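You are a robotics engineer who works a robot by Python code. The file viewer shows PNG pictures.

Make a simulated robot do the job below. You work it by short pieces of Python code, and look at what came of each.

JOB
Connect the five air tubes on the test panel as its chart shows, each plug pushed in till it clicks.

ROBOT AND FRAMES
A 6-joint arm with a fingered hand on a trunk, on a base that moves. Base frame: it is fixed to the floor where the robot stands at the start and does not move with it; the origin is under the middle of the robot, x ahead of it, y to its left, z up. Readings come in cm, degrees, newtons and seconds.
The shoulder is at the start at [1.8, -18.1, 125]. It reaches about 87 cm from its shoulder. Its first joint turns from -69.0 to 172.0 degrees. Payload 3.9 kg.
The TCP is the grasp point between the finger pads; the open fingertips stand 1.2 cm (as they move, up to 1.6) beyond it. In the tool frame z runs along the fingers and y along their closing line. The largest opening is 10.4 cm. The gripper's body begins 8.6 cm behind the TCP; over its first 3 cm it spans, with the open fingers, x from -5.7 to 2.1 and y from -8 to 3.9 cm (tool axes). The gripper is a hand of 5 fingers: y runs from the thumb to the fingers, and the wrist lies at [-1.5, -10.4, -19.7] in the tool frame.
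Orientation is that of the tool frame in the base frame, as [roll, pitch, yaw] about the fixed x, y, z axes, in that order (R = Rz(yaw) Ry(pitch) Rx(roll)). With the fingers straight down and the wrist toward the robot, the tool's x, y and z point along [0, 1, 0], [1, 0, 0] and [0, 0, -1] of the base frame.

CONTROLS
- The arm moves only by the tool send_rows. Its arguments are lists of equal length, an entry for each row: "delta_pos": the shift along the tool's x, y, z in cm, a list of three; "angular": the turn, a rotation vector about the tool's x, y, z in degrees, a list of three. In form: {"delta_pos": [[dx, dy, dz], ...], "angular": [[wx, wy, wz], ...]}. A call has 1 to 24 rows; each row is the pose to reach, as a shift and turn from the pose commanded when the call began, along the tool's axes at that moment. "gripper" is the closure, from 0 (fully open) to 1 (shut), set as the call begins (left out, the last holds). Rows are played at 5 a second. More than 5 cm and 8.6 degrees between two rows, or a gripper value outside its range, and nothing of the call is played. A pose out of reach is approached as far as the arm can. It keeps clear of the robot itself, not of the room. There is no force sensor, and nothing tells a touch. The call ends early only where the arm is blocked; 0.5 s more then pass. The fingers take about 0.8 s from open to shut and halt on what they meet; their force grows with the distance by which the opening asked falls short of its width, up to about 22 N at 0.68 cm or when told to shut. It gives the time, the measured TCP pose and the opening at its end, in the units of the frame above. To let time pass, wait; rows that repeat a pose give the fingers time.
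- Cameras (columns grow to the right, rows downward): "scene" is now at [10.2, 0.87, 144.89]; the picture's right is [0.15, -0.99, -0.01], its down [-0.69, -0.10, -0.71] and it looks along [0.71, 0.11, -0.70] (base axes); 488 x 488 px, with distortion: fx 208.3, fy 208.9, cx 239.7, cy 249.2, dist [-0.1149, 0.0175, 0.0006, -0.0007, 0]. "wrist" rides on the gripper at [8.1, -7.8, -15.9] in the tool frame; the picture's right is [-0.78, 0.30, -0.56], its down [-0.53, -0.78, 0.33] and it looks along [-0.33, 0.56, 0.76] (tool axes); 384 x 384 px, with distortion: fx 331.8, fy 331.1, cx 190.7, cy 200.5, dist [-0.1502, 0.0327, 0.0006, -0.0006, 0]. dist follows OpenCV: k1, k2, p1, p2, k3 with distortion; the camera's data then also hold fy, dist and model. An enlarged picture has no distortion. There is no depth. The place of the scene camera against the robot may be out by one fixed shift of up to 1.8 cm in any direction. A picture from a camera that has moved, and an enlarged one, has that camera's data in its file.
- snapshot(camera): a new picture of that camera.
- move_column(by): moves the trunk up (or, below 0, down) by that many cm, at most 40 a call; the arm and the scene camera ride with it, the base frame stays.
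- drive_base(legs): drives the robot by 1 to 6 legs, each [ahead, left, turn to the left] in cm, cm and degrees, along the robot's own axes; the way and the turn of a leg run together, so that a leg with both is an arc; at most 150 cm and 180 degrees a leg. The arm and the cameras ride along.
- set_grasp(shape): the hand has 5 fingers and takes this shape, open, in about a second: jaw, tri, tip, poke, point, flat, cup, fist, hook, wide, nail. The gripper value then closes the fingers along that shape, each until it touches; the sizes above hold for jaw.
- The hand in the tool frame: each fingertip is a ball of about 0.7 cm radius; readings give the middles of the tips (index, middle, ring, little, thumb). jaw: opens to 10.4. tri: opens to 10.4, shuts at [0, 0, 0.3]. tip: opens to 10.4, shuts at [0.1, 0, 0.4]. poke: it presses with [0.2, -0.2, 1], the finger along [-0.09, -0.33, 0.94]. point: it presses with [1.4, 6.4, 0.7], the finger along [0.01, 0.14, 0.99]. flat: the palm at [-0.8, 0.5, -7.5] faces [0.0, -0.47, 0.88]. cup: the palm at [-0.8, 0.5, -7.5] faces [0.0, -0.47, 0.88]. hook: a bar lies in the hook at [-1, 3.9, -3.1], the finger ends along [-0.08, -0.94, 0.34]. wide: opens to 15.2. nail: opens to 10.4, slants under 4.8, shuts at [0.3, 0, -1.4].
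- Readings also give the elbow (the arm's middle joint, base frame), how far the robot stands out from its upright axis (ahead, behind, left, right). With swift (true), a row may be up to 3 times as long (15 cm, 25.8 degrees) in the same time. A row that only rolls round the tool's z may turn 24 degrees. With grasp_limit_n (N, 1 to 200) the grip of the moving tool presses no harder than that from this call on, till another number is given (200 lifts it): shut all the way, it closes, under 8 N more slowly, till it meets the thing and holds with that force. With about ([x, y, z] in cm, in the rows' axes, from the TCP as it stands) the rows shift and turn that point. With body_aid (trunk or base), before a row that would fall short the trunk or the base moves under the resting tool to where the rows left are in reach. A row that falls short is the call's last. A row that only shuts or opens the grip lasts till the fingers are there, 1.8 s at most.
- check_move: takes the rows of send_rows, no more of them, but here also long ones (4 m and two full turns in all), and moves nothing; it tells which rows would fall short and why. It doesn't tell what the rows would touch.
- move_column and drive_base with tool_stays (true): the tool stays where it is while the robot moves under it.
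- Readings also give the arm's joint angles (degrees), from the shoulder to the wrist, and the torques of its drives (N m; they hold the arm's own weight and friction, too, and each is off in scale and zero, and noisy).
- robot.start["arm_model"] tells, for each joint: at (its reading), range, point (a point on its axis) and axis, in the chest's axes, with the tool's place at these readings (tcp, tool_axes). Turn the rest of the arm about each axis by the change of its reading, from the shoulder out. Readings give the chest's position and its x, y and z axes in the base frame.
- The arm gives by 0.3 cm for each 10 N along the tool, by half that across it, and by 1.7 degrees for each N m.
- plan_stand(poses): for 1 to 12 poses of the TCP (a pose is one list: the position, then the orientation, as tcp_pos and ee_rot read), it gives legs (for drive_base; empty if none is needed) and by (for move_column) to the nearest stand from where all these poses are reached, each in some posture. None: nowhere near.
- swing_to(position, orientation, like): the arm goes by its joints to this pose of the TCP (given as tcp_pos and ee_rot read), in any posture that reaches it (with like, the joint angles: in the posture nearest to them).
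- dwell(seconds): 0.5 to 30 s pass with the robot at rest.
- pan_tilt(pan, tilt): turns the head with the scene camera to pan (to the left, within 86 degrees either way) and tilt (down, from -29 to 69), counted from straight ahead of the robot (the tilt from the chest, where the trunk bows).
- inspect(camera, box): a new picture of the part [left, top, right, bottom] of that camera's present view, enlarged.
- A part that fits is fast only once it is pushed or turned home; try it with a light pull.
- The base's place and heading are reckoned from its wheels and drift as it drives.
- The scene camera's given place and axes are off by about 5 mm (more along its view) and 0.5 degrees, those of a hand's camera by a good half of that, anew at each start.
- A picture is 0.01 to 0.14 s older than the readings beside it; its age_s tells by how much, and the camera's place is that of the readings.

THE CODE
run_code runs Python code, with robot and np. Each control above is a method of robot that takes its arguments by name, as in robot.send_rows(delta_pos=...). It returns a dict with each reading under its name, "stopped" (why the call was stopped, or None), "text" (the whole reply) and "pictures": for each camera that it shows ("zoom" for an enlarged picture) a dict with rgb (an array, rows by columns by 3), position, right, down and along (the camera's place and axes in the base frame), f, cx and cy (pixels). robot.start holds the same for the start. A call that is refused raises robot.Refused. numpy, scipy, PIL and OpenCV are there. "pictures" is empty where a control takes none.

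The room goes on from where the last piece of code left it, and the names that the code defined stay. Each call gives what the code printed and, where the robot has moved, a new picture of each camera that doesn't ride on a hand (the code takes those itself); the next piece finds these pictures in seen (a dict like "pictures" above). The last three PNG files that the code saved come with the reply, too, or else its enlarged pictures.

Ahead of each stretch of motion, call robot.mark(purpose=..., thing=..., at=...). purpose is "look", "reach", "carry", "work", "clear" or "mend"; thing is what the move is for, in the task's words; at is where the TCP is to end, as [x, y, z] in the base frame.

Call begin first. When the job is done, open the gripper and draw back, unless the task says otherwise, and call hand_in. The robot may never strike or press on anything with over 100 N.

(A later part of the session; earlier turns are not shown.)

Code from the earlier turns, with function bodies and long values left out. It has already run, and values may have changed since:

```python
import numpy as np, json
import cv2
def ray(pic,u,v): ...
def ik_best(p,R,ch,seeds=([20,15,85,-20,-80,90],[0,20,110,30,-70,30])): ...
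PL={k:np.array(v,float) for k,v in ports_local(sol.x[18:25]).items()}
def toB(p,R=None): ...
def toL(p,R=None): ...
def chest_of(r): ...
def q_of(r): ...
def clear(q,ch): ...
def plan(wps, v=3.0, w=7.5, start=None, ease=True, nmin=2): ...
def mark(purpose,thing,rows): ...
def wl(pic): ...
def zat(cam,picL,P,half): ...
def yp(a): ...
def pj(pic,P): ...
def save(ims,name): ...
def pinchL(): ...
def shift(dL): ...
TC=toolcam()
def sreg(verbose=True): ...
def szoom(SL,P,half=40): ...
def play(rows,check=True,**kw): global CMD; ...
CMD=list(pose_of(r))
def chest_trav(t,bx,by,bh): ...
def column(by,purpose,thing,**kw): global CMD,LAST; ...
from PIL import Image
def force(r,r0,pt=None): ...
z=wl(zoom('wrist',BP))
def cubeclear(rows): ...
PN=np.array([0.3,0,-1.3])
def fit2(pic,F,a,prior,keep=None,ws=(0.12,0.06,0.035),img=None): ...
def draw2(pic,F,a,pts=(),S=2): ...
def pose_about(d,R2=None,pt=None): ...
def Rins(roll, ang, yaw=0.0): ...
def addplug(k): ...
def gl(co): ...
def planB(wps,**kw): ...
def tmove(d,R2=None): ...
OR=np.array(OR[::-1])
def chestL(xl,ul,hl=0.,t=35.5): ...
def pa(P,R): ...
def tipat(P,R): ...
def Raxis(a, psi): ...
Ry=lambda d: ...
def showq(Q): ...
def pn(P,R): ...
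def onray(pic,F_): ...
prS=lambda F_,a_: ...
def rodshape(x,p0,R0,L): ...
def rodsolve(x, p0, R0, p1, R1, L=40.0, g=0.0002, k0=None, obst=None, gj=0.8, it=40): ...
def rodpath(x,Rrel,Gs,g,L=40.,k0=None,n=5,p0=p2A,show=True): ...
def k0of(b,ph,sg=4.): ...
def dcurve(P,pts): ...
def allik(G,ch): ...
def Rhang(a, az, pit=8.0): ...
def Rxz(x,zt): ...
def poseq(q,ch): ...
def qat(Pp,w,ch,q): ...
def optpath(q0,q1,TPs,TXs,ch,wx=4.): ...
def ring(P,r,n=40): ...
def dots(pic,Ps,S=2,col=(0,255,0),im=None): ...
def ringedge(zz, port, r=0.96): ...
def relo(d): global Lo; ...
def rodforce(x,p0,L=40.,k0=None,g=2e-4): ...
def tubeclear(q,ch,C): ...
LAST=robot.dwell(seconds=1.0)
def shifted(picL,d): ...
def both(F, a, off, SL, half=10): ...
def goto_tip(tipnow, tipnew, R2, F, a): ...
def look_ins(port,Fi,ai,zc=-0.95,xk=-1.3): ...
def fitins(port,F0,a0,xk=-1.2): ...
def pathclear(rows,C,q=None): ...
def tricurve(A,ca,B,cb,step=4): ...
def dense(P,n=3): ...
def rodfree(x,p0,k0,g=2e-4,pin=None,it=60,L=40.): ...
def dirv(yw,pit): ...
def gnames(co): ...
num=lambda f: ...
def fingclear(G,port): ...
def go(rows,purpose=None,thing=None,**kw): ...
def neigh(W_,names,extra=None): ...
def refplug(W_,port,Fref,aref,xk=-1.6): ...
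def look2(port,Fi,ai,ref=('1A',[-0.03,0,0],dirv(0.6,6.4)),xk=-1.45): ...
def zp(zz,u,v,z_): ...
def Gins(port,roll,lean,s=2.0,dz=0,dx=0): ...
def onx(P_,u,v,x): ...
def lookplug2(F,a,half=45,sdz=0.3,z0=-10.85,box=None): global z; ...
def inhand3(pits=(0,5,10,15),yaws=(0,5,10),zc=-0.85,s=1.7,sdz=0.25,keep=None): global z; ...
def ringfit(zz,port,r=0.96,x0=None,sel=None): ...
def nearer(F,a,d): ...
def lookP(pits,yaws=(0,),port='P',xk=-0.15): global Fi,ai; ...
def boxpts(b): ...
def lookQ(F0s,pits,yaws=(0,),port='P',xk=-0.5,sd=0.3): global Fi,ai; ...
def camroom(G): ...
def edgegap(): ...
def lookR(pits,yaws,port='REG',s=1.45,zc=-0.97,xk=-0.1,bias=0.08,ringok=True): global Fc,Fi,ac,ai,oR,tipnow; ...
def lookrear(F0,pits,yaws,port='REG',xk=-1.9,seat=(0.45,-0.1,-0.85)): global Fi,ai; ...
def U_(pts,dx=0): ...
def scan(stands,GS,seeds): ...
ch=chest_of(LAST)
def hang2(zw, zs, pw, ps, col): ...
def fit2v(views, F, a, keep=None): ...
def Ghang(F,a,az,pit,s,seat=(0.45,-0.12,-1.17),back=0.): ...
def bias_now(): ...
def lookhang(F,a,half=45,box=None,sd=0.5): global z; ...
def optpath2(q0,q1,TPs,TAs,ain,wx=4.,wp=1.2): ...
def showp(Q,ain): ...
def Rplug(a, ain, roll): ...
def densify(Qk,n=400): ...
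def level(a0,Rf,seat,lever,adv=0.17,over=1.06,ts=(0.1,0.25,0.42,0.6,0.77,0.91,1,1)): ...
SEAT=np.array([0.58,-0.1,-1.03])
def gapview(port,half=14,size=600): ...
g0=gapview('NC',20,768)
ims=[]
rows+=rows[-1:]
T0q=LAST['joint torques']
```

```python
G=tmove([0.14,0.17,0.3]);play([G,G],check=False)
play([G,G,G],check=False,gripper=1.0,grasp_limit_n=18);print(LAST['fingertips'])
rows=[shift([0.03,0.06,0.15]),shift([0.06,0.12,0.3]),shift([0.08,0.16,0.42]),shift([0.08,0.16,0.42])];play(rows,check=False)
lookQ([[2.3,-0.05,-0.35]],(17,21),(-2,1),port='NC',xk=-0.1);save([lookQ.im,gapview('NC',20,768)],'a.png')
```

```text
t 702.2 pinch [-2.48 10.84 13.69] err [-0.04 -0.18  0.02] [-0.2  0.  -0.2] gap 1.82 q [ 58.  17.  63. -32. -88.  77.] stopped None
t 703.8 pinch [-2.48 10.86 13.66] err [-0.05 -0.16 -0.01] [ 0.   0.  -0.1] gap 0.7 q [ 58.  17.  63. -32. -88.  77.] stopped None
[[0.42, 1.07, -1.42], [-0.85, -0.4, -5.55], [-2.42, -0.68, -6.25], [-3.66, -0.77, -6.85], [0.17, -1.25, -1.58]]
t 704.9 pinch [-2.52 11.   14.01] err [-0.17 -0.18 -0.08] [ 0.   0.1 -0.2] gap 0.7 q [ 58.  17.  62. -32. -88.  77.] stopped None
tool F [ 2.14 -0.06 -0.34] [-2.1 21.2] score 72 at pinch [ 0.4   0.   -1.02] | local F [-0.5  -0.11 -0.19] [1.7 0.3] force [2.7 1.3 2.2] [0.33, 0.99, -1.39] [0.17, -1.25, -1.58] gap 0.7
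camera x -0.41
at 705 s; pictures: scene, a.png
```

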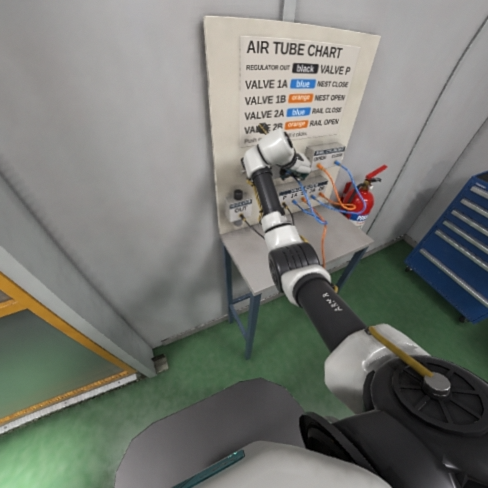

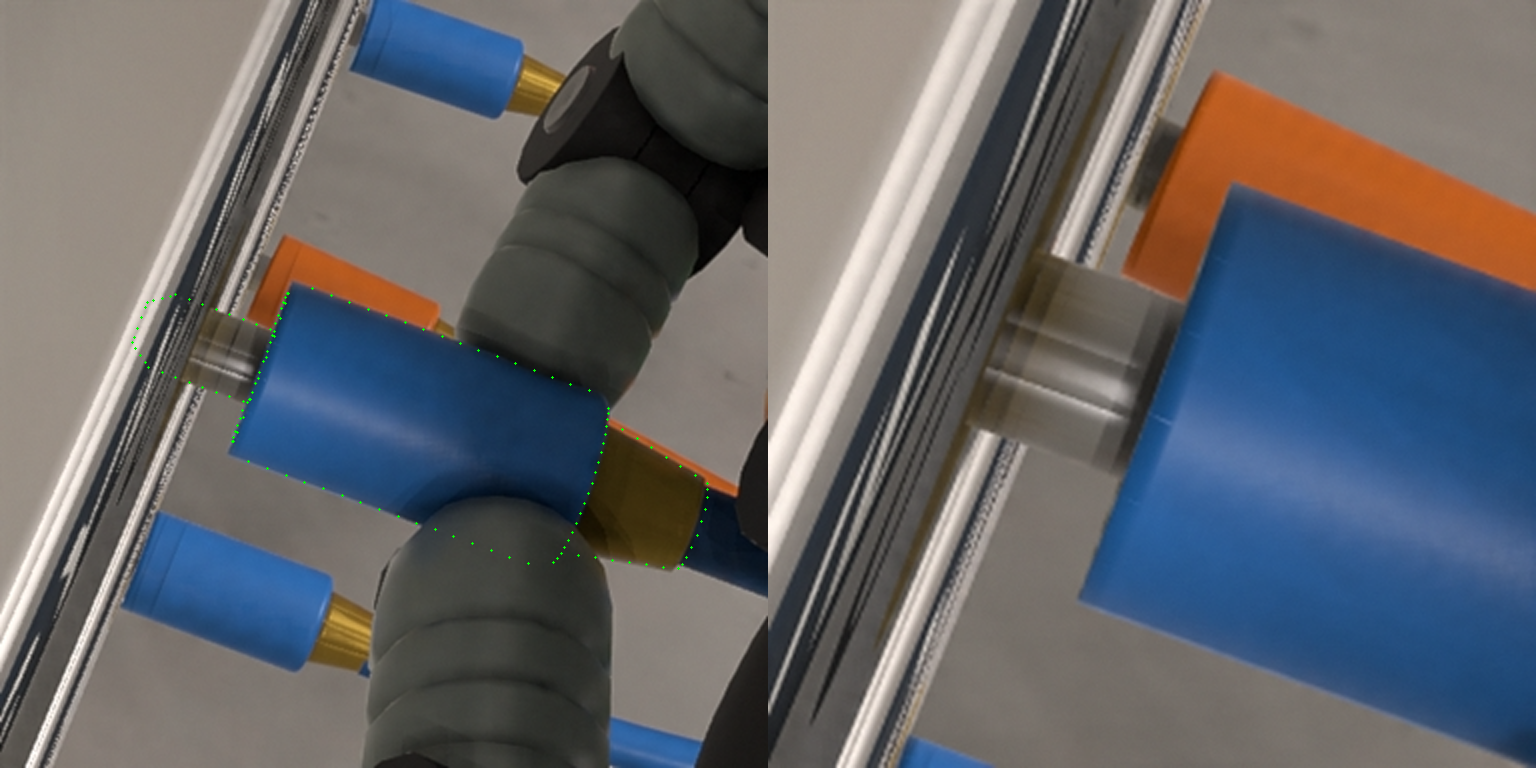

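```python
ims=[];SEAT=np.array([0.42,-0.05,-1.02]);mark('work','second blue plug into NEST CLOSE',[shift([1.2,0.15,0])])
for d,l in ((0.4,22.6),(0.25,23.0),(0.25,23.4),(0.3,23.8)):
    G=toB(*pose_about([d,0.05,0],Rins(-10,l),SEAT));play([G,G],check=False);print('   force',force(LAST,T0q)[0],LAST['fingertips'][0],LAST['fingertips'][4]);ims.append(gapview('NC',20,480))
save(ims,'b.png');lookrear(1.7,(20,24),(-3,1),port='NC',xk=-0.3,seat=(0.45,-0.05,-1.0))
```

```text
t 705.5 pinch [-2.27 10.95 13.94] err [-0.33 -0.28 -0.15] [-0.1  0.4  0. ] gap 0.7 q [ 58.  17.  62. -32. -87.  77.] stopped None
   force [7.5 2.4 1.9] [0.33, 0.99, -1.39] [0.02, -1.22, -1.51]
camera x -0.36
t 706.2 pinch [-2.16 10.87 13.9 ] err [-0.45 -0.41 -0.19] [ 0.1  0.2 -0.6] gap 0.69 q [ 58.  16.  62. -32. -87.  78.] stopped None
   force [11.2  3.5  2. ] [0.33, 0.99, -1.39] [0.02, -1.22, -1.51]
camera x -0.38
t 707.0 pinch [-1.84 10.98 13.95] err [-0.38 -0.35 -0.14] [-0.1  0.2 -0.4] gap 0.67 q [ 58.  16.  61. -32. -86.  78.] stopped None
   force [8.  3.4 3. ] [0.33, 0.99, -1.39] [0.02, -1.22, -1.51]
camera x -0.13
t 707.8 pinch [-1.75 10.98 14.16] err [-0.59 -0.4   0.07] [ 0.1  0.1 -0.3] gap 0.67 q [ 59.  16.  61. -32. -86.  78.] stopped None
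   force [12.5  1.9  3.3] [0.33, 0.99, -1.39] [0.02, -1.22, -1.51]
camera x -0.25
   [ 1.93 -0.09 -0.35] [-3.9 21.2] 44.7
   [ 1.93 -0.09 -0.35] [-3.9 21.2] 44.7
   [ 1.93 -0.09 -0.35] [-3.9 21.2] 44.4
seat [ 0.45  0.01 -0.92] | local F [-0.09 -0.07 -0.1 ] tip [ 0.81 -0.02 -0.07] [3.6 1.5] force [12.5  1.9  3.3] [0.33, 0.99, -1.39] [0.02, -1.22, -1.51]
at 708 s; pictures: scene, b.png, a.png
```

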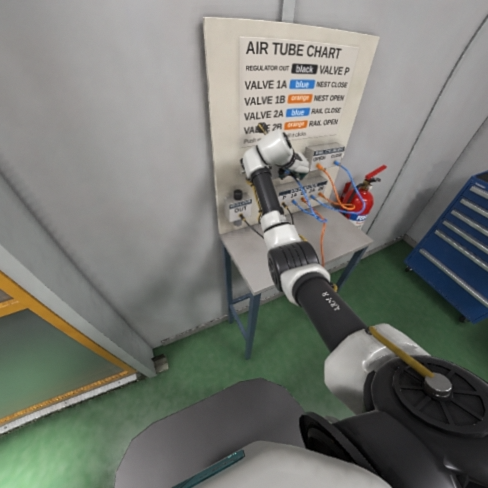

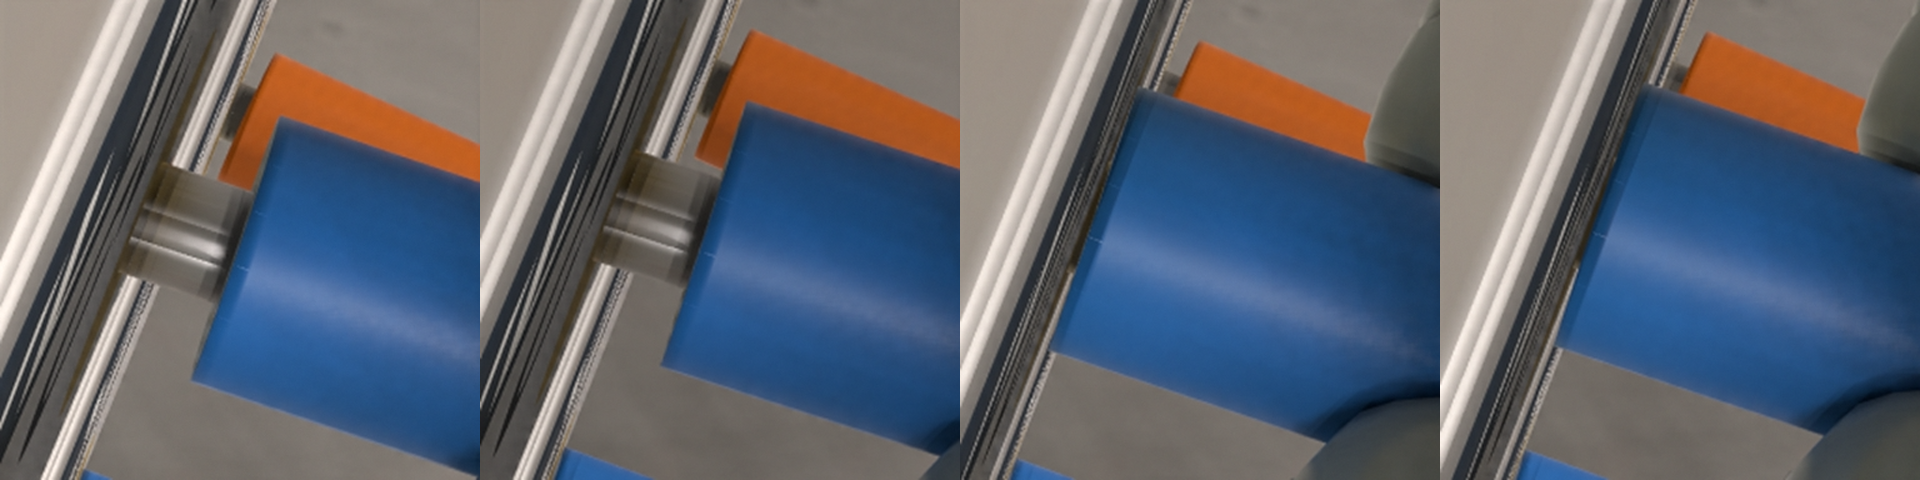

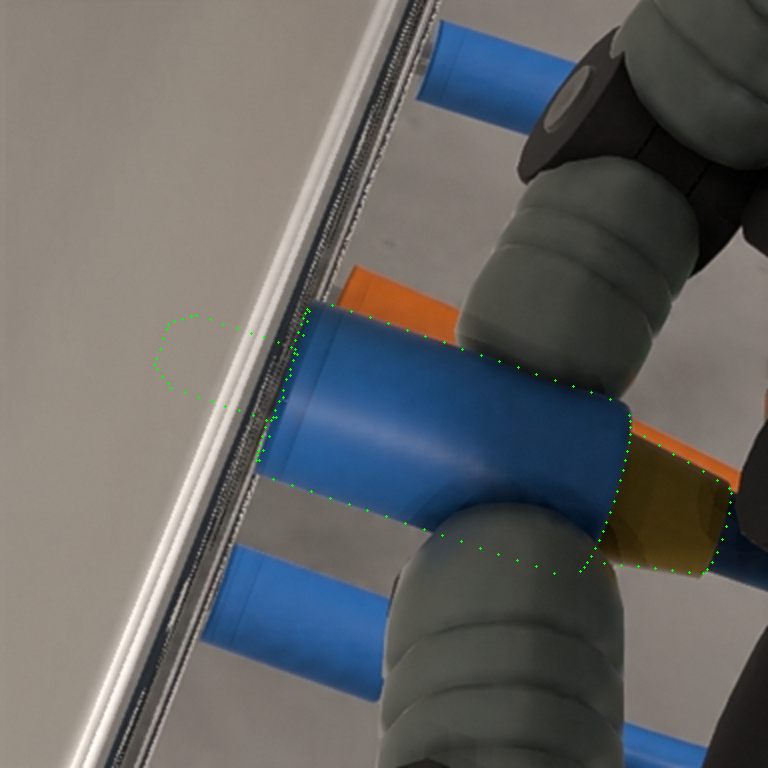

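```python
ims=[];mark('work','blue air tube plug in NEST CLOSE',[shift([-1.5,-0.15,0])])
for d,l in ((-0.8,23.0),(-0.3,22.6),(-0.25,22.3),(-0.25,22.0)):
    G=toB(*pose_about([d,-0.04,0],Rins(-10,l),SEAT));play([G,G],check=False);f_=force(LAST,T0q)[0];print('   force',f_,LAST['fingertips'][0],LAST['fingertips'][4]);ims.append(gapview('NC',20,480))
    if f_[0]<-9.5: break
save(ims,'b.png')
```

```text
t 708.4 pinch [-1.96 11.12 14.07] err [-0.   -0.22 -0.02] [-0.1 -0.  -0.2] gap 0.67 q [ 58.  16.  62. -32. -87.  77.] stopped None
   force [2.4 2.4 1.7] [0.33, 0.99, -1.39] [0.27, -1.15, -1.49]
camera x -0.16
t 708.9 pinch [-2.02 11.09 13.88] err [ 0.24 -0.2  -0.21] [0.2 0.1 0.1] gap 0.67 q [ 58.  17.  63. -31. -88.  77.] stopped None
   force [-3.2  2.7  2.1] [0.48, 1.0, -1.32] [0.27, -1.15, -1.49]
camera x -0.06
t 709.4 pinch [-2.16 11.17 13.91] err [ 0.34 -0.08 -0.18] [ 0.2 -0.1  0.2] gap 0.66 q [ 58.  17.  63. -31. -88.  77.] stopped None
   force [-7.2  1.6  1.6] [0.39, 0.87, -1.39] [0.38, -1.26, -1.51]
camera x -0.20
t 709.9 pinch [-2.36 11.16 13.86] err [ 0.4  -0.06 -0.23] [-0.1 -0.1  0.6] gap 0.64 q [ 57.  17.  64. -31. -88.  76.] stopped None
   force [-10.6   1.5   1.5] [0.39, 0.87, -1.39] [0.59, -1.2, -1.54]
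camera x -0.38
at 710 s; pictures: scene, b.png
```

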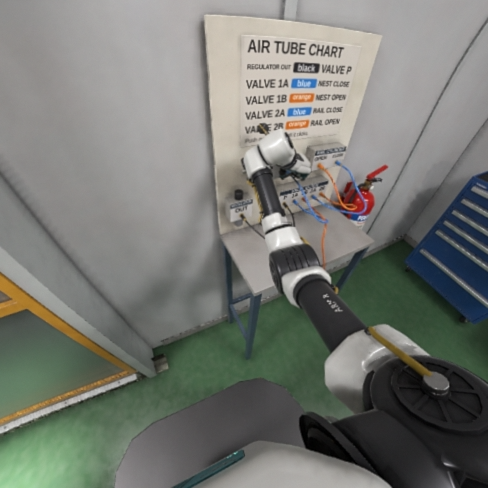

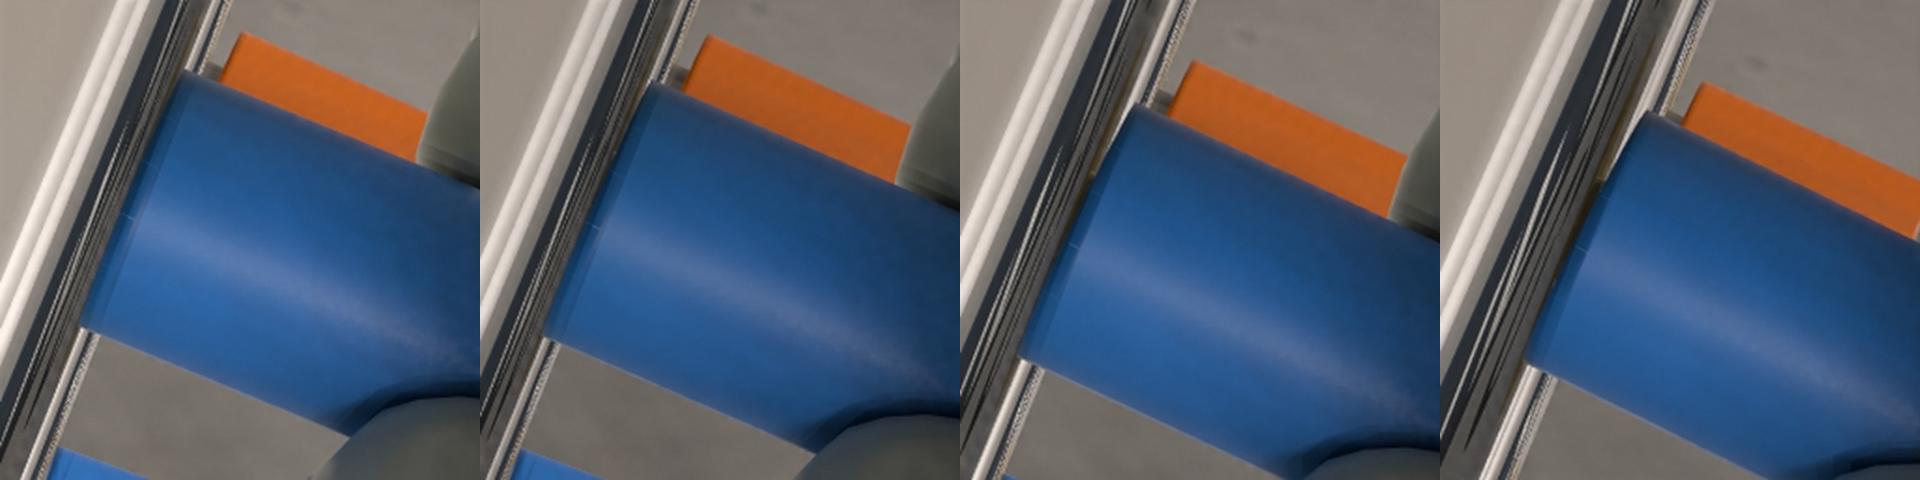

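```python
addplug('NC');pic=robot.snapshot(camera='wrist')['pictures']['wrist'];W=wl(pic);ims=[]
for k in ('P','1A','1B','2A','2B','RO','RC'):
    D=np.linalg.norm(PL[k]-W['position']);q=wl(zat('wrist',W,PL[k]+[-0.4,0,0],int(round(332*1.2/D))));ims.append(cv2.resize(q['rgb'],(480,480),interpolation=cv2.INTER_CUBIC));print(k,'px per cm %.0f'%(q['f']/((PL[k]-q['position'])@q['along'])*480/q['rgb'].shape[0]))
ims.append(cv2.resize(pic['rgb'],(480,480)));Image.fromarray(np.vstack([np.hstack(ims[:4]),np.hstack(ims[4:])])).save('a.png')
```

```text
P px per cm 191
1A px per cm 172
1B px per cm 156
2A px per cm 143
2B px per cm 132
RO px per cm 197
RC px per cm 162
at 710 s; pictures: a.png
```

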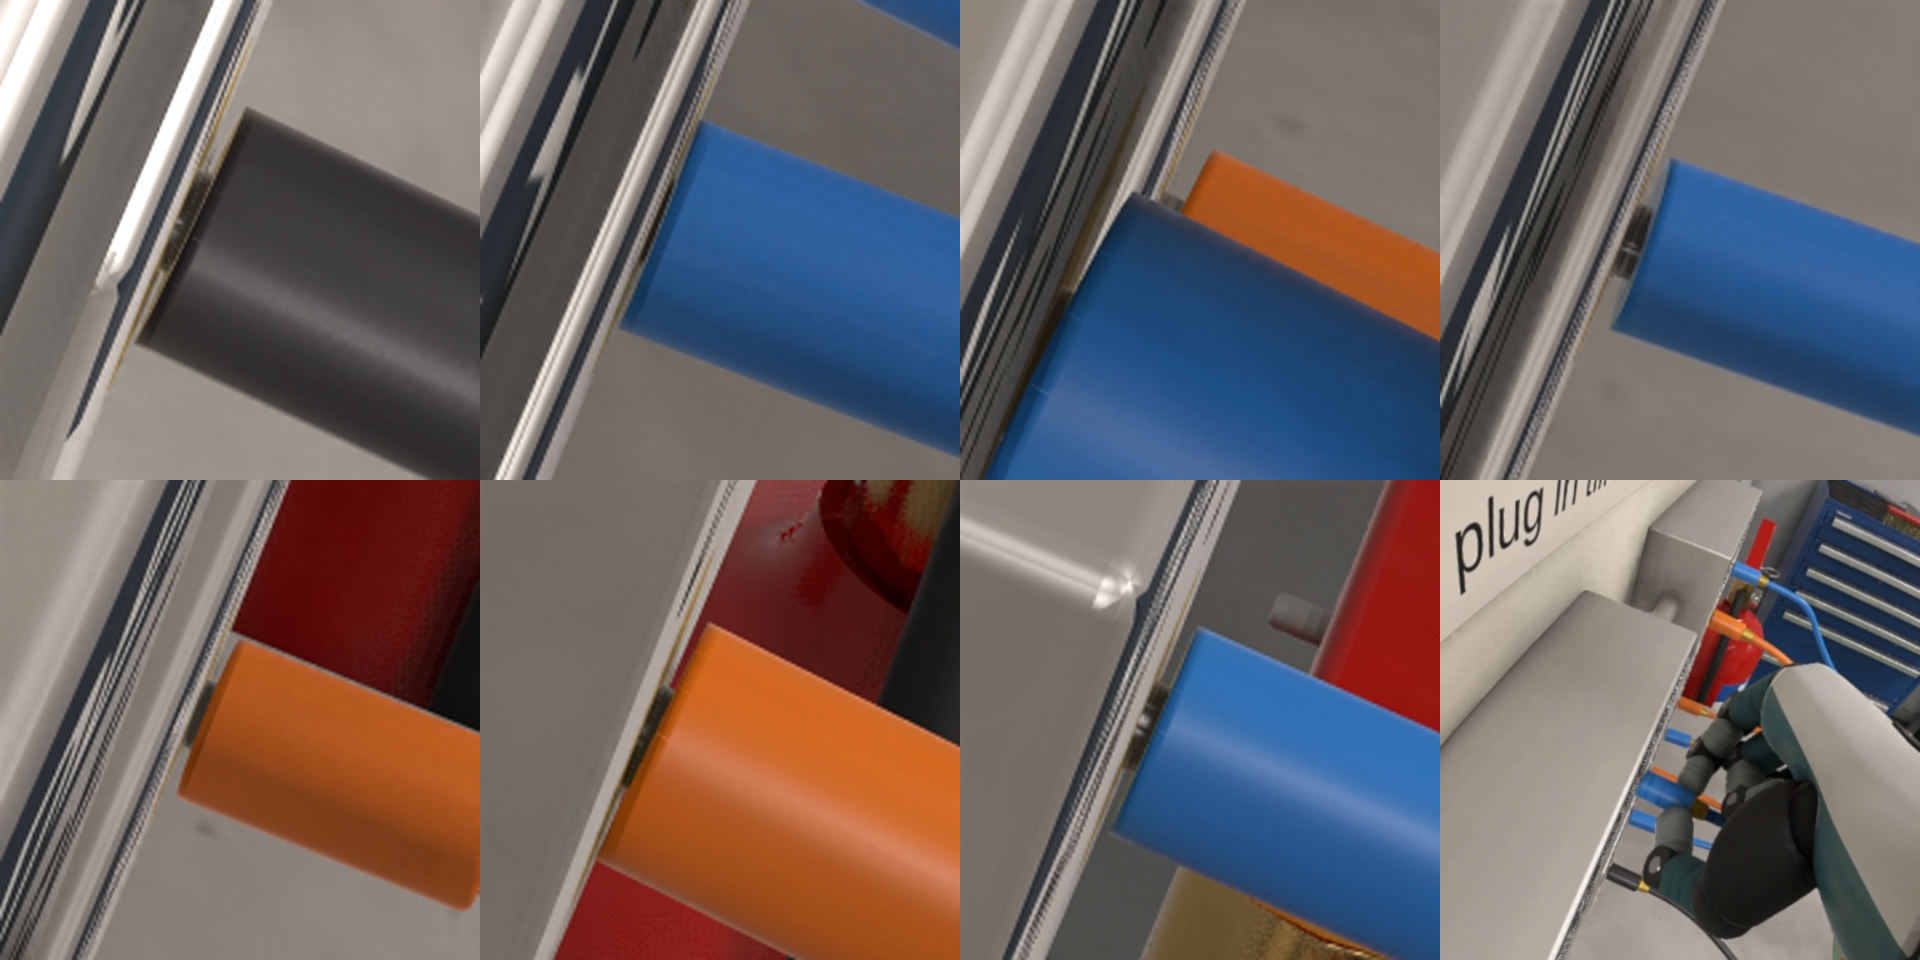

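```python
mark('clear','blue air tube plug in NEST CLOSE',[shift([0.45,0,0])]);play([shift([0.45,0,0])]*3,check=False,gripper=0.85)
p,R=toL(*CMD);P0=p+R@PN
rows=plan([pn(P0+[-0.9,0.2,1.3],R),pn([-5.2,9.3,16.6],Rins(-4,22)),pn([-7.0,3.4,15.0],Rins(6,20))],v=2.2,w=5);print(cubeclear(rows));go(rows,'reach','orange air tube plug in 1B')
pic=robot.snapshot(camera='wrist')['pictures']['wrist'];W=wl(pic);SL=sreg();za=szoom(SL,[-12,2,5],50)
save([cv2.resize(pic['rgb'],None,fx=2,fy=2,interpolation=cv2.INTER_CUBIC),cv2.resize(za['rgb'],None,fx=2,fy=2,interpolation=cv2.INTER_CUBIC)],'a.png');print(OR.round(1)[::4])
```

```text
t 711.2 pinch [-2.27 11.06 13.98] err [ 0.03 -0.16 -0.11] [-0.2  0.   0.4] gap 1.57 q [ 58.  17.  63. -32. -88.  76.] stopped None
(4.542796380939923, 'panel')
rows 7 clear (2.7, 'pip', 'nest') margin 18 err 0.02 maxdq 6 q2max 31 q [ 62.  31.  60.  -7. -95.  72.] OK
t 713.1 pinch [-6.9   3.09 14.9 ] err [ 0.1  -0.31 -0.1 ] [-0.  -0.1  0.2] gap 1.56 q [ 63.  30.  60.  -8. -96.  72.] stopped None
scene reg ['NO'] [ 0.02 -0.03  0.07] [ 0.21  0.07 -0.  ] rms 0.51
[[ -3.7  -3.9  13.6]
 [ -6.5  -3.8  12.9]
 [ -8.6  -3.8  11.9]
 [-10.3  -3.6  10.9]
 [-12.3  -3.3   9.8]
 [-14.2  -2.8   8.7]
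 [-16.1  -2.4   7.8]
 [-18.5  -2.4   7.3]
 [-20.2  -3.6   7. ]
 [-20.   -5.7   6.7]
 [-14.5  -8.5   3.7]
 [ -8.1  -9.5   0.4]
 [ -3.5  -9.6   0. ]]
at 713 s; pictures: scene, a.png
```

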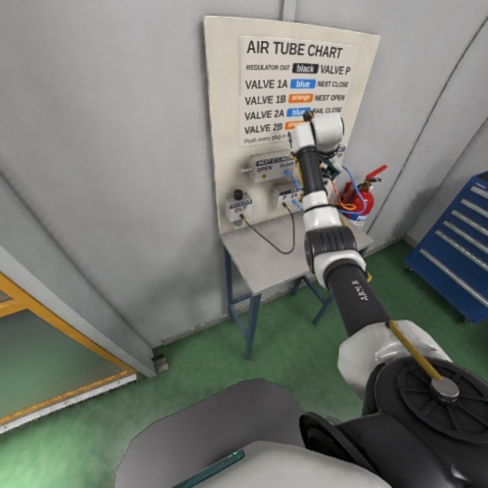

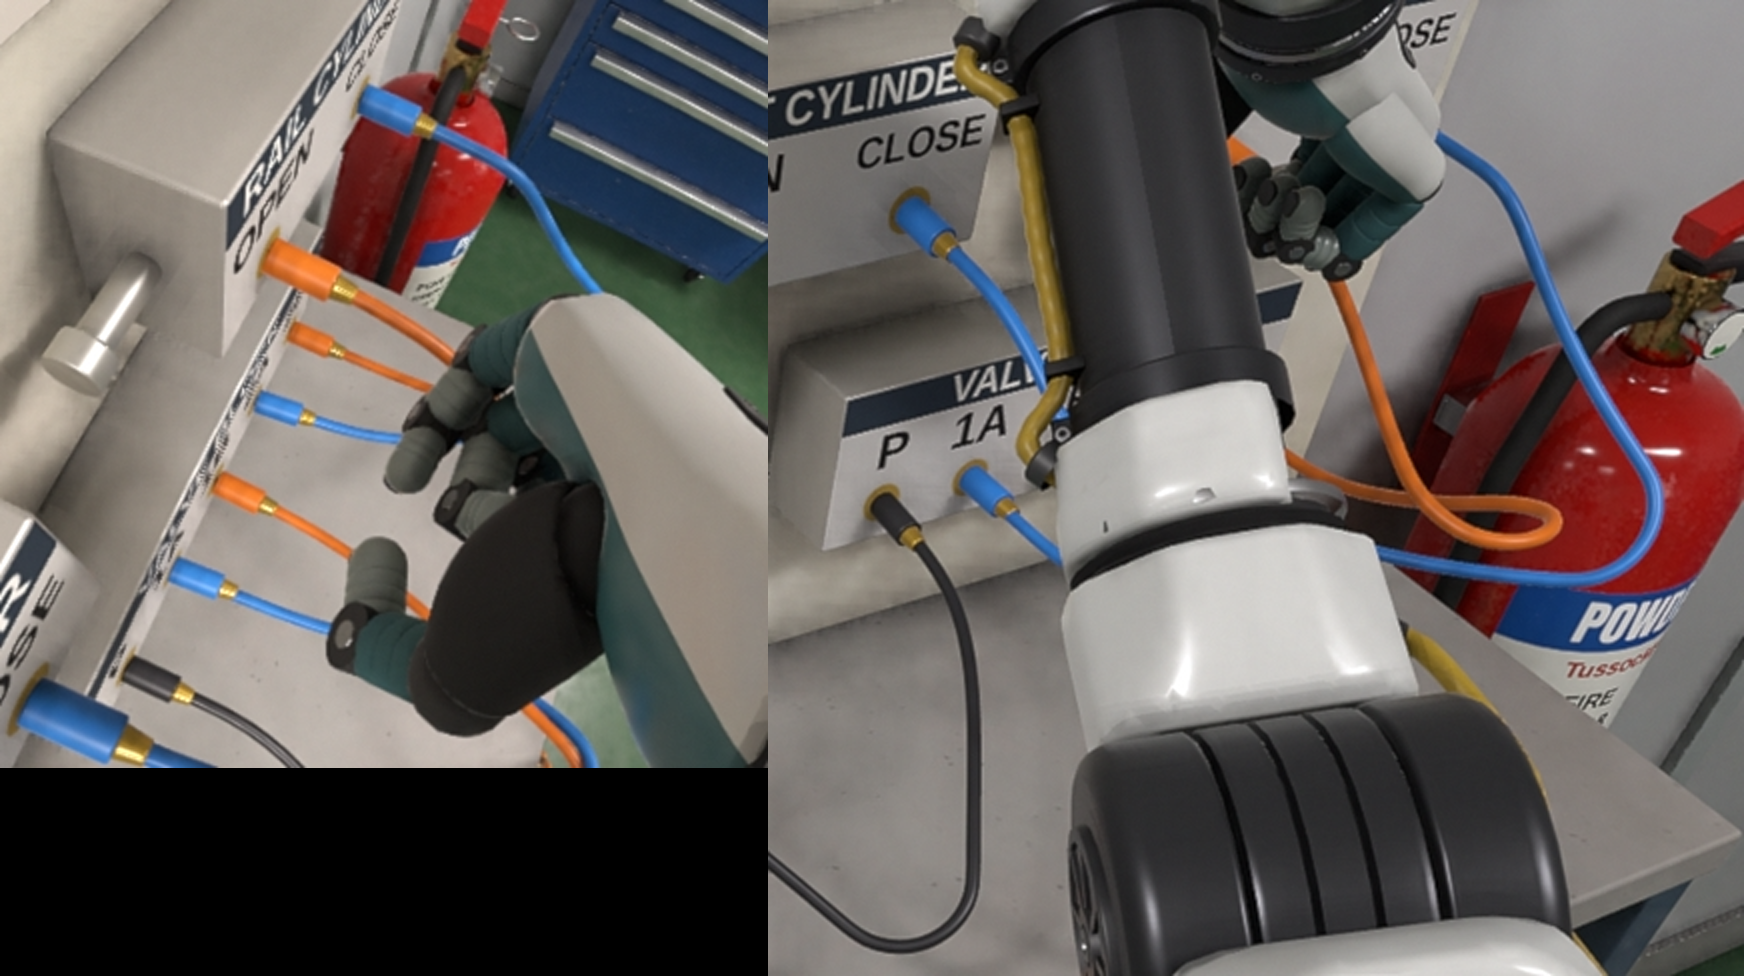

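```python
def gapof(W,k,show=True):
    D=np.linalg.norm(PL[k]-W['position']);q=wl(zat('wrist',W,PL[k]+[-1.3,0,0],int(round(332*2.6/D))));img=cv2.GaussianBlur(q['rgb'].astype(np.float32),(0,0),0.8)
    # ring's outer edge where it is not covered by the plug
    v=PL[k]-W['position'];v/=np.linalg.norm(v);im=cv2.GaussianBlur(q['rgb'].astype(np.float32),(0,0),0.6);y=np.minimum(im[...,0],im[...,1]*1.3)-im[...,2];ok=(y>25)&(im[...,1]>0.68*im[...,0])&(im[...,1]<0.95*im[...,0])
    c0=pj(q,PL[k])[0];e3=np.cross(v,[1,0,0]);e3/=np.linalg.norm(e3);e=pj(q,PL[k]+e3)[0]-c0;L_=np.linalg.norm(e);e/=L_;n=np.array([-e[1],e[0]])
    vv,uu=np.nonzero(ok);U=np.c_[uu,vv]-c0;m=(np.abs(U@e)<1.35*L_)&(np.abs(U@n)<0.5*L_);U=U[m];s=U@e;lo,hi=np.percentile(s,[0.3,99.7])
    cen=c0+(U[s<lo+0.12*L_].mean(0)+U[s>hi-0.12*L_].mean(0))/2;o,d=ray(q,*cen);Pr=o+d*np.linalg.norm(PL[k]-o)
    res=[]
    for ya in (-5,0,5):
        for pi_ in (-3,5):
            for dx in (-0.05,-0.2):
                res.append(fit2(q,Pr+[dx,0,0],dirv(ya,pi_),lambda F,a:np.r_[(F+0.45*a-Pr)@v/0.03],keep=lambda kk,P_,u:kk in('s1','s2','rear') or kk.startswith('f') and P_[0]<Pr[0]-0.02,img=img))
    res.sort(key=lambda r:-r[2]);F_,a_,sc,E=res[0];print(k,'gap %.2f'%(Pr[0]-F_[0]),'side',(F_-Pr)[1:].round(2),np.round(yp(a_),1),'score %.0f'%sc,'ring length %.2f'%((hi-lo)/L_))
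    return cv2.resize(draw2(q,F_,a_,pts=[Pr]),(480,480),interpolation=cv2.INTER_AREA)
ims=[gapof(W,k) for k in ('P','1A','1B','2A','2B','RO','RC','NC')];Image.fromarray(np.vstack([np.hstack(ims[:4]),np.hstack(ims[4:])])).save('a.png');print(W['position'])
```

```text
P gap 0.07 side [ 0. -0.] [-2.3  2.9] score 72 ring length 1.93
1A gap -0.04 side [-0.02 -0.04] [ 3.3 10.4] score 51 ring length 1.92
1B gap 0.12 side [ 0.03 -0.02] [-1.7  5.3] score 65 ring length 1.92
2A gap 0.11 side [-0.05 -0.01] [5.8 2.6] score 72 ring length 1.90
2B gap 0.06 side [ 0.01 -0.  ] [0.9 2.7] score 64 ring length 1.90
RO gap 0.06 side [0.05 0.02] [0.2 5.7] score 67 ring length 1.90
RC gap -0.01 side [0.03 0.1 ] [2.4 2.8] score 58 ring length 1.99
NC gap 0.05 side [-0.01  0.01] [-1.2  5.7] score 71 ring length 1.95
[-4.226  9.139 32.368]
at 713 s; pictures: a.png
```

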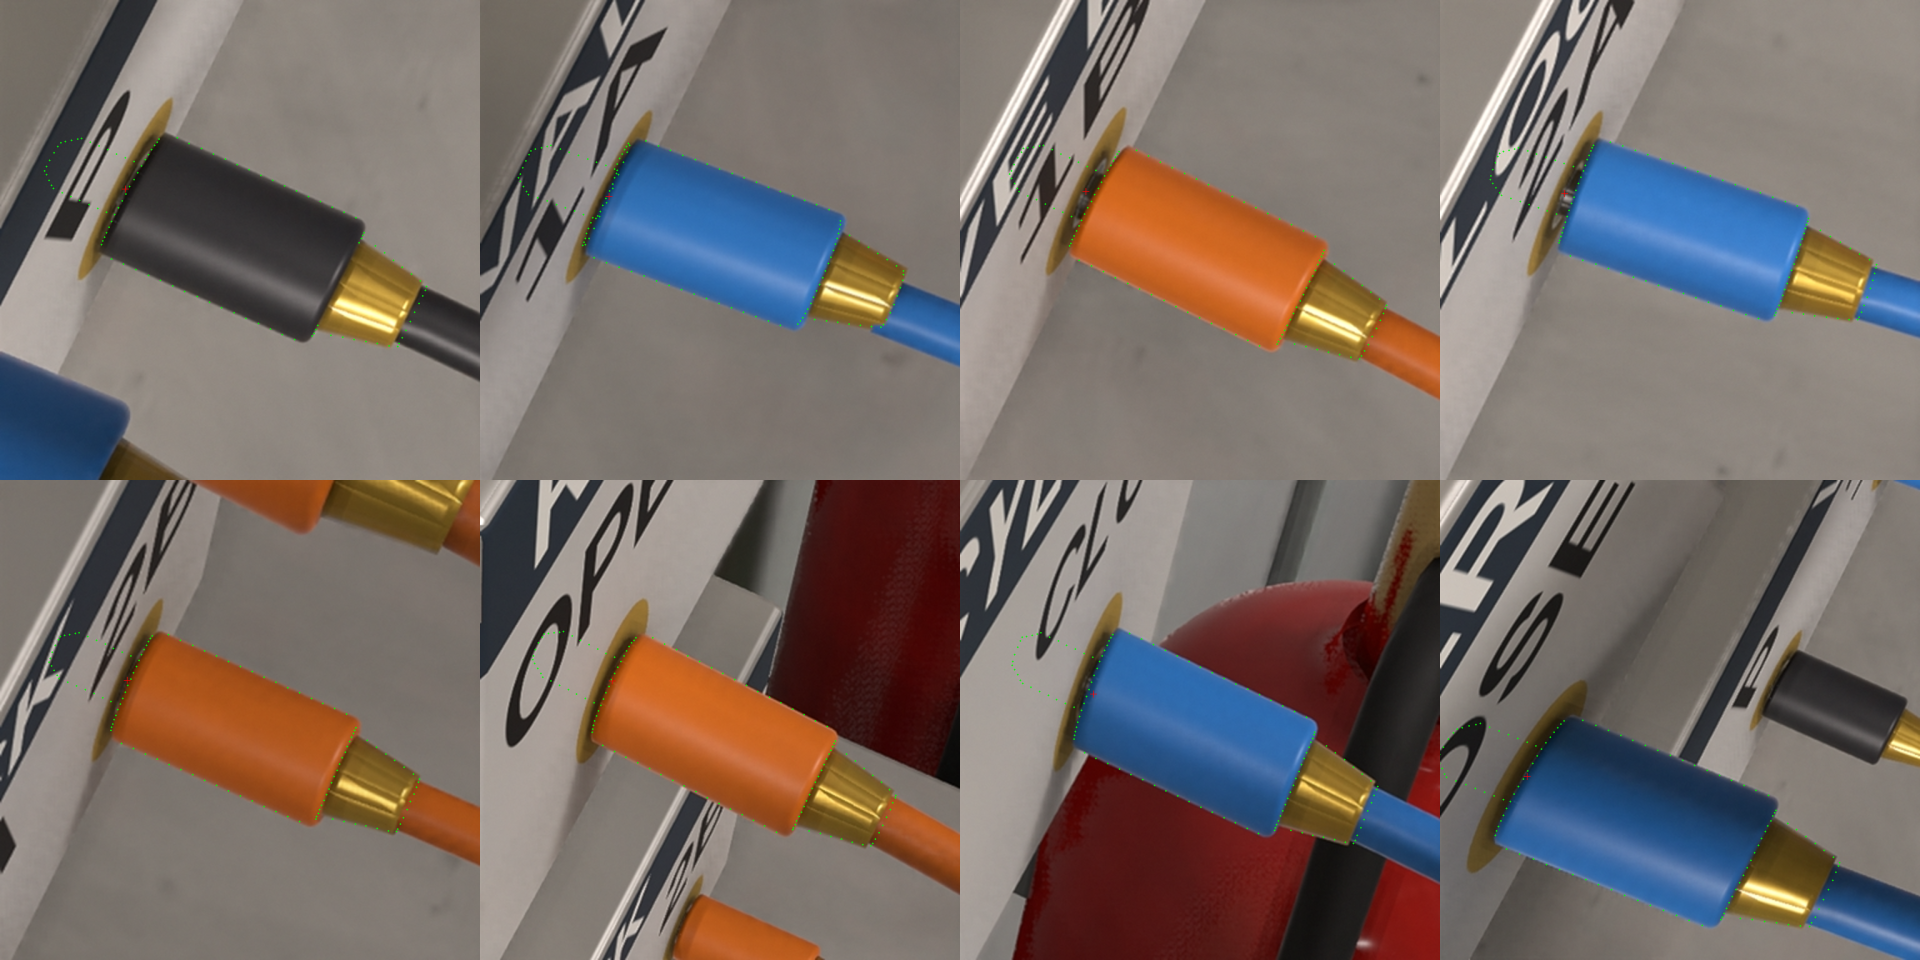

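```python
NCT=dense(np.array([[-3.3,11,13.7],[-7,10.6,12.6],[-12,9,9.7],[-17,6.5,5.5],[-21.5,4,2],[-22.5,2.5,-0.5],[-19,2,-1.8],[-12,3.2,-1.6],[-3.3,4.6,-0.4]]))
def fing2(G,port,thumb=-3.95,idx=0.35):
    S_=np.array([[0.5,3.97+idx,-3.5,.85],[0.5,3+idx,-2.75,.8],[0.5,2.1+idx*1.3,-2,.8],[-1.2,3.7,-3.5,.85],[-2.9,3.5,-3.7,.85],[0.2,thumb,-1.75,.85],[0.2,thumb+0.1,-3.5,.95]])
    Pf=G[0]+S_[:,:3]@G[1].T-PL[port];x_=np.clip(Pf[:,0],-8,-0.1);r_=np.where(x_>-2.6,0.64,np.where(x_>-3.3,0.45,0.3))
    return round(float((np.linalg.norm(Pf-np.c_[x_,0*x_,x_*0.08],axis=1)-r_-S_[:,3]).min()),2)
for roll in (0,4,8,12,16):
    for lean in (18,22,26):
        R=Rins(roll,lean);G=(PL['1B']+[-2.15,0.05,-0.2]-R@np.array([0.42,-0.1,-1.12]),R);q,er=ik_best(*toB(*G),ch,seeds=(q_of(LAST),))
        print(roll,lean,q.round(0),'e%.1f'%er,'cam %.1f %s'%cubeclear([toB(*G)]),'1A',fing2(G,'1A'),'2A',fing2(G,'2A'),'OR',tubeclear(q,ch,dense(OR)),'NC',tubeclear(q,ch,NCT),'camx %.1f'%(G[0]+R@TC[0])[0])
```

```text
0 18 [ 70.  26.  15. -22. -57.  82.] e0.0 cam -1.7 nest 1A -0.44 2A 0.67 OR (2.7, 'palm') NC (-1.1, 'wrist') camx 0.7
0 22 [ 62.  27.  29. -17. -60.  82.] e0.0 cam -0.8 nest 1A -0.46 2A 0.76 OR (2.6, 'palm') NC (-0.8, 'wrist') camx -0.5
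0 26 [ 57.  28.  36. -13. -61.  84.] e0.0 cam 0.3 nest 1A -0.28 2A 0.56 OR (2.6, 'palm') NC (-0.7, 'wrist') camx -1.6
4 18 [ 77.  27.   3. -21. -52.  81.] e0.4 cam -1.3 nest 1A -0.25 2A 0.42 OR (2.3, 'palm') NC (-0.6, 'wrist') camx 0.7
4 22 [ 65.  28.  24. -13. -60.  80.] e0.0 cam -0.4 nest 1A -0.27 2A 0.52 OR (2.1, 'palm') NC (-0.6, 'wrist') camx -0.5
4 26 [ 59.  29.  34.  -9. -61.  82.] e0.0 cam 0.5 nest 1A -0.1 2A 0.36 OR (2.1, 'palm') NC (-0.5, 'wrist') camx -1.6
8 18 [ 66.  28.  26.  -9. -66.  75.] e1.2 cam -0.0 nest 1A -0.02 2A 0.19 OR (2.4, 'palm') NC (0.4, 'flange') camx 0.7
8 22 [ 71.  28.  14. -11. -57.  79.] e0.0 cam 0.0 nest 1A -0.04 2A 0.31 OR (1.6, 'palm') NC (-0.0, 'wrist') camx -0.5
8 26 [ 62.  29.  30.  -6. -61.  80.] e0.0 cam 1.0 nest 1A 0.12 2A 0.19 OR (1.6, 'palm') NC (-0.1, 'wrist') camx -1.6
12 18 [ 67.  29.  25.  -5. -68.  73.] e2.1 cam 0.8 rod1 1A 0.23 2A -0.02 OR (2.3, 'palm') NC (0.8, 'flange') camx 0.7
12 22 [ 71.  29.  16.  -6. -60.  76.] e0.8 cam 1.2 rod1 1A 0.2 2A 0.01 OR (1.4, 'palm') NC (0.8, 'wrist') camx -0.5
12 26 [ 66.  30.  24.  -3. -60.  78.] e0.0 cam 1.8 nest 1A 0.37 2A -0.04 OR (1.1, 'palm') NC (0.7, 'wrist') camx -1.6
16 18 [ 68.  29.  25.  -0. -70.  71.] e3.0 cam 0.6 rod1 1A 0.49 2A -0.29 OR (2.2, 'palm') NC (1.1, 'flange') camx 0.7
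16 22 [ 67.  30.  25.   1. -67.  74.] e1.8 cam 1.4 rod1 1A 0.46 2A -0.33 OR (1.6, 'palm') NC (1.6, 'flange') camx -0.5
16 26 [ 75.  30.   9.  -2. -55.  76.] e0.2 cam 2.3 rod1 1A 0.63 2A -0.38 OR (0.8, 'palm') NC (1.5, 'wrist') camx -1.6
at 713 s; pictures: none, as the robot has not moved
```

```python
bx,by,bh=LAST['robot x, y, heading'];c2=chest_trav(28,bx,by,bh);ORd=dense(OR)
HS=np.array([[0.5,4.3,-3.5,.85],[-1.2,3.7,-3.5,.85],[-2.9,3.5,-3.7,.85],[-4.3,2.8,-4.4,.85],[0.6,3.2,-7.6,1.1],[-1.2,3.2,-7.8,1.1],[-2.9,2.9,-8,1.1],[-4.4,2.3,-8.3,1.1],[0.2,-3.95,-1.75,.85],[0.2,-4.2,-3.7,1.0],[0.5,-4.6,-6.2,1.8],[-1.5,-1,-10,3.3],[-1.5,-4.5,-12,3.6],[-1.5,-6.8,-14.5,3.7]])
def handclear(G,C): 
    P_=G[0]+HS[:,:3]@G[1].T;d=np.linalg.norm(P_[:,None]-C[None],axis=2).min(1)-HS[:,3]-0.3;return round(float(d.min()),1),int(d.argmin())
for nm,P_,R in [('now',pinchL()[0]-[0,0,dz],pinchL()[1]) for dz in (0,2.5,5,7.5)]+[('a',[-5.5,1.8,4.5],Rins(9,22)),('b',[-3.8,0.6,2.0],Rins(11,24)),('c',[-2.2,0.05,0.15],Rins(11,24))]:
    G=pn(P_,R);q,er=ik_best(*toB(*G),c2,seeds=(q_of(LAST),));print(nm,np.round(P_,1),q.round(0),'e%.1f'%er,'cam %.1f %s'%cubeclear([toB(*G)]),'OR',handclear(G,ORd),'NC',handclear(G,NCT),tubeclear(q,c2,NCT),clear(q,c2))
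```

```text
now [-6.9  3.1 14.9] [  75.   32.   61.   -9. -103.   67.] e0.0 cam 8.0 panel OR (3.4, 0) NC (3.6, 8) (7.7, 'thumb') (np.float64(4.9), 'pip', 'plugRO')
now [-6.9  3.1 12.4] [  71.   32.   64.   -7. -102.   68.] e0.0 cam 8.0 panel OR (1.7, 0) NC (2.5, 8) (5.8, 'thumb') (np.float64(4.4), 'pip', 'plugRO')
now [-6.9  3.1  9.9] [  67.   33.   66.   -5. -101.   70.] e0.0 cam 7.7 nest OR (1.4, 0) NC (2.0, 9) (4.1, 'thumb') (np.float64(4.5), 'pip', 'plugRO')
now [-6.9  3.1  7.4] [ 63.  33.  67.  -3. -99.  72.] e0.0 cam 5.7 nest OR (1.9, 4) NC (0.9, 10) (2.9, 'thumb') (np.float64(4.6), 'knuckle', 'plugRO')
a [-5.5  1.8  4.5] [ 63.  34.  61.  -0. -93.  75.] e0.0 cam 3.4 nest OR (0.6, 6) NC (2.2, 12) (3.0, 'flange') (np.float64(2.7), 'cam', 'nest')
b [-3.8  0.6  2. ] [ 65.  34.  53.   1. -86.  76.] e0.0 cam 2.1 nest OR (0.8, 11) NC (1.8, 13) (1.9, 'flange') (np.float64(1.1), 'cam', 'nest')
c [-2.2  0.   0.2] [ 69.  32.  42.  -1. -79.  75.] e0.0 cam 1.0 nest OR (2.0, 11) NC (0.9, 8) (0.7, 'wrist') (np.float64(0.3), 'cam', 'nest')
at 713 s; pictures: none, as the robot has not moved
```

```python
column(-7.5,'reach','orange air tube plug in 1B');ch=chest_of(LAST);print(pinchL()[0])
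rows=plan([pn([-5.3,1.9,4.3],Rins(9,22)),pn([-3.7,0.6,2.2],Rins(11,24)),pn([-2.9,0.0,1.3],Rins(11,24))],v=1.8,w=4);print(cubeclear(rows));go(rows,'reach','orange air tube plug in 1B')
F1,a1=lookhang(PL['1B']+[-0.13,0,-0.1],dirv(-1.7,5.3));save([z['im']],'a.png')
```

```text
t 714.6 [60.78, 10.75, 103.72] [-28.0, 17.7] [ 63.  32.  66.  -5. -99.  72.] gap 1.56
[-6.959  3.19   7.596]
(1.5801621263522754, 'nest')
rows 6 clear (0.7, 'cam', 'nest') margin 19 err 0.00 maxdq 7 q2max 33 q [ 69.  32.  41.  -2. -79.  75.] OK
t 717.0 pinch [-2.99  0.05  1.16] err [-0.09  0.05 -0.14] [-0.   0.1  0.2] gap 1.56 q [ 67.  32.  45.  -2. -81.  75.] stopped None
plug [-0.11 -0.11 -0.17] [ 0.992 -0.026  0.127] score 79 | tool F [2.52 0.19 1.1 ] [ 0.2 16.4] at pinch [0.45 0.19 0.49]
at 717 s; pictures: scene, a.png
```

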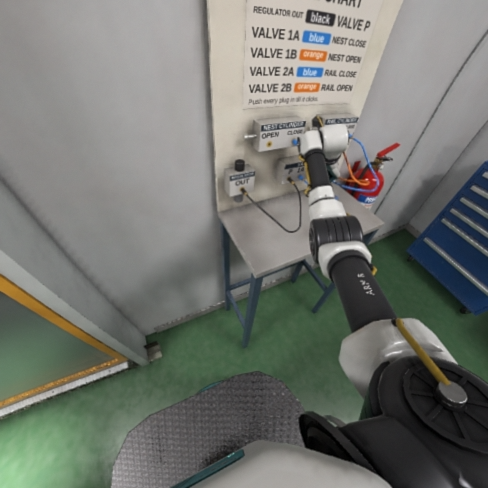

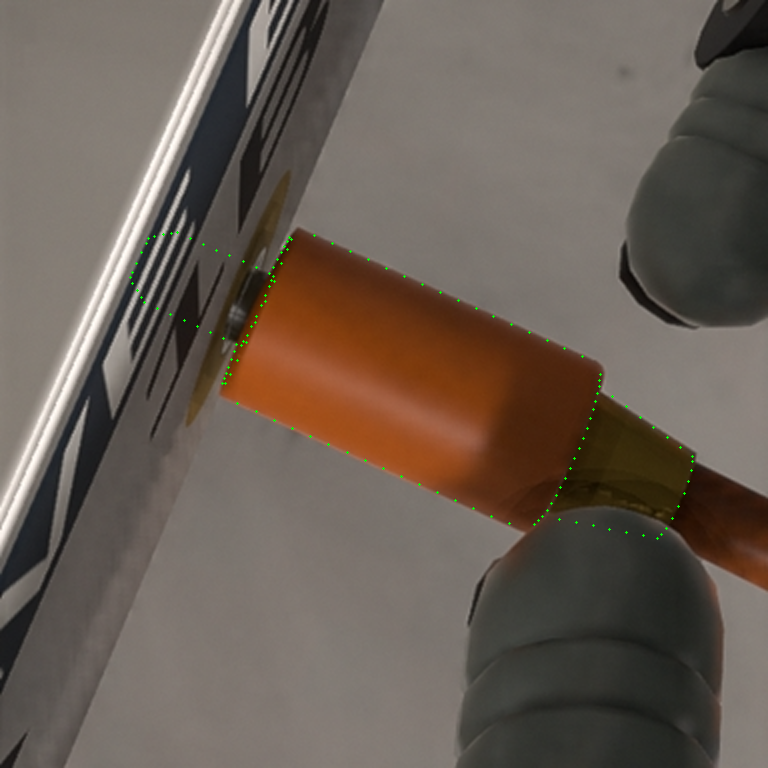

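```python
G=tmove([0.2,0.28,1.57]);rows=planB([G],v=0.7);print(cubeclear(rows));play(rows,check=False)
T0q=LAST['joint torques'];lookQ([[2.32,-0.1,-0.5]],(14,18),(0,),port='1B',xk=-0.15);print(LAST['fingertips'])
pic=robot.snapshot(camera='wrist')['pictures']['wrist'];save([lookQ.im,cv2.resize(pic['rgb'],None,fx=2,fy=2,interpolation=cv2.INTER_CUBIC)],'a.png')
```

```text
(1.0042980323353692, 'nest')
t 718.2 pinch [-2.25  0.12  0.  ] err [-0.17  0.13  0.08] [-0.2  0.  -0. ] gap 1.54 q [ 69.  31.  40.  -3. -77.  76.] stopped None
tool F [ 2.18  0.02 -0.31] [ 1.5 20.1] score 51 at pinch [ 0.4  -0.03 -0.96] | local F [-0.09 -0.06 -0.21] [-2.5  3.6] force [0. 0. 0.] [0.28, 1.52, -1.43] [0.29, -1.61, -1.48] gap 1.54
[[0.28, 1.52, -1.43], [-0.82, -0.39, -4.82], [-2.44, -0.71, -5.6], [-3.66, -0.91, -6.14], [0.29, -1.61, -1.48]]
at 718 s; pictures: scene, a.png
```

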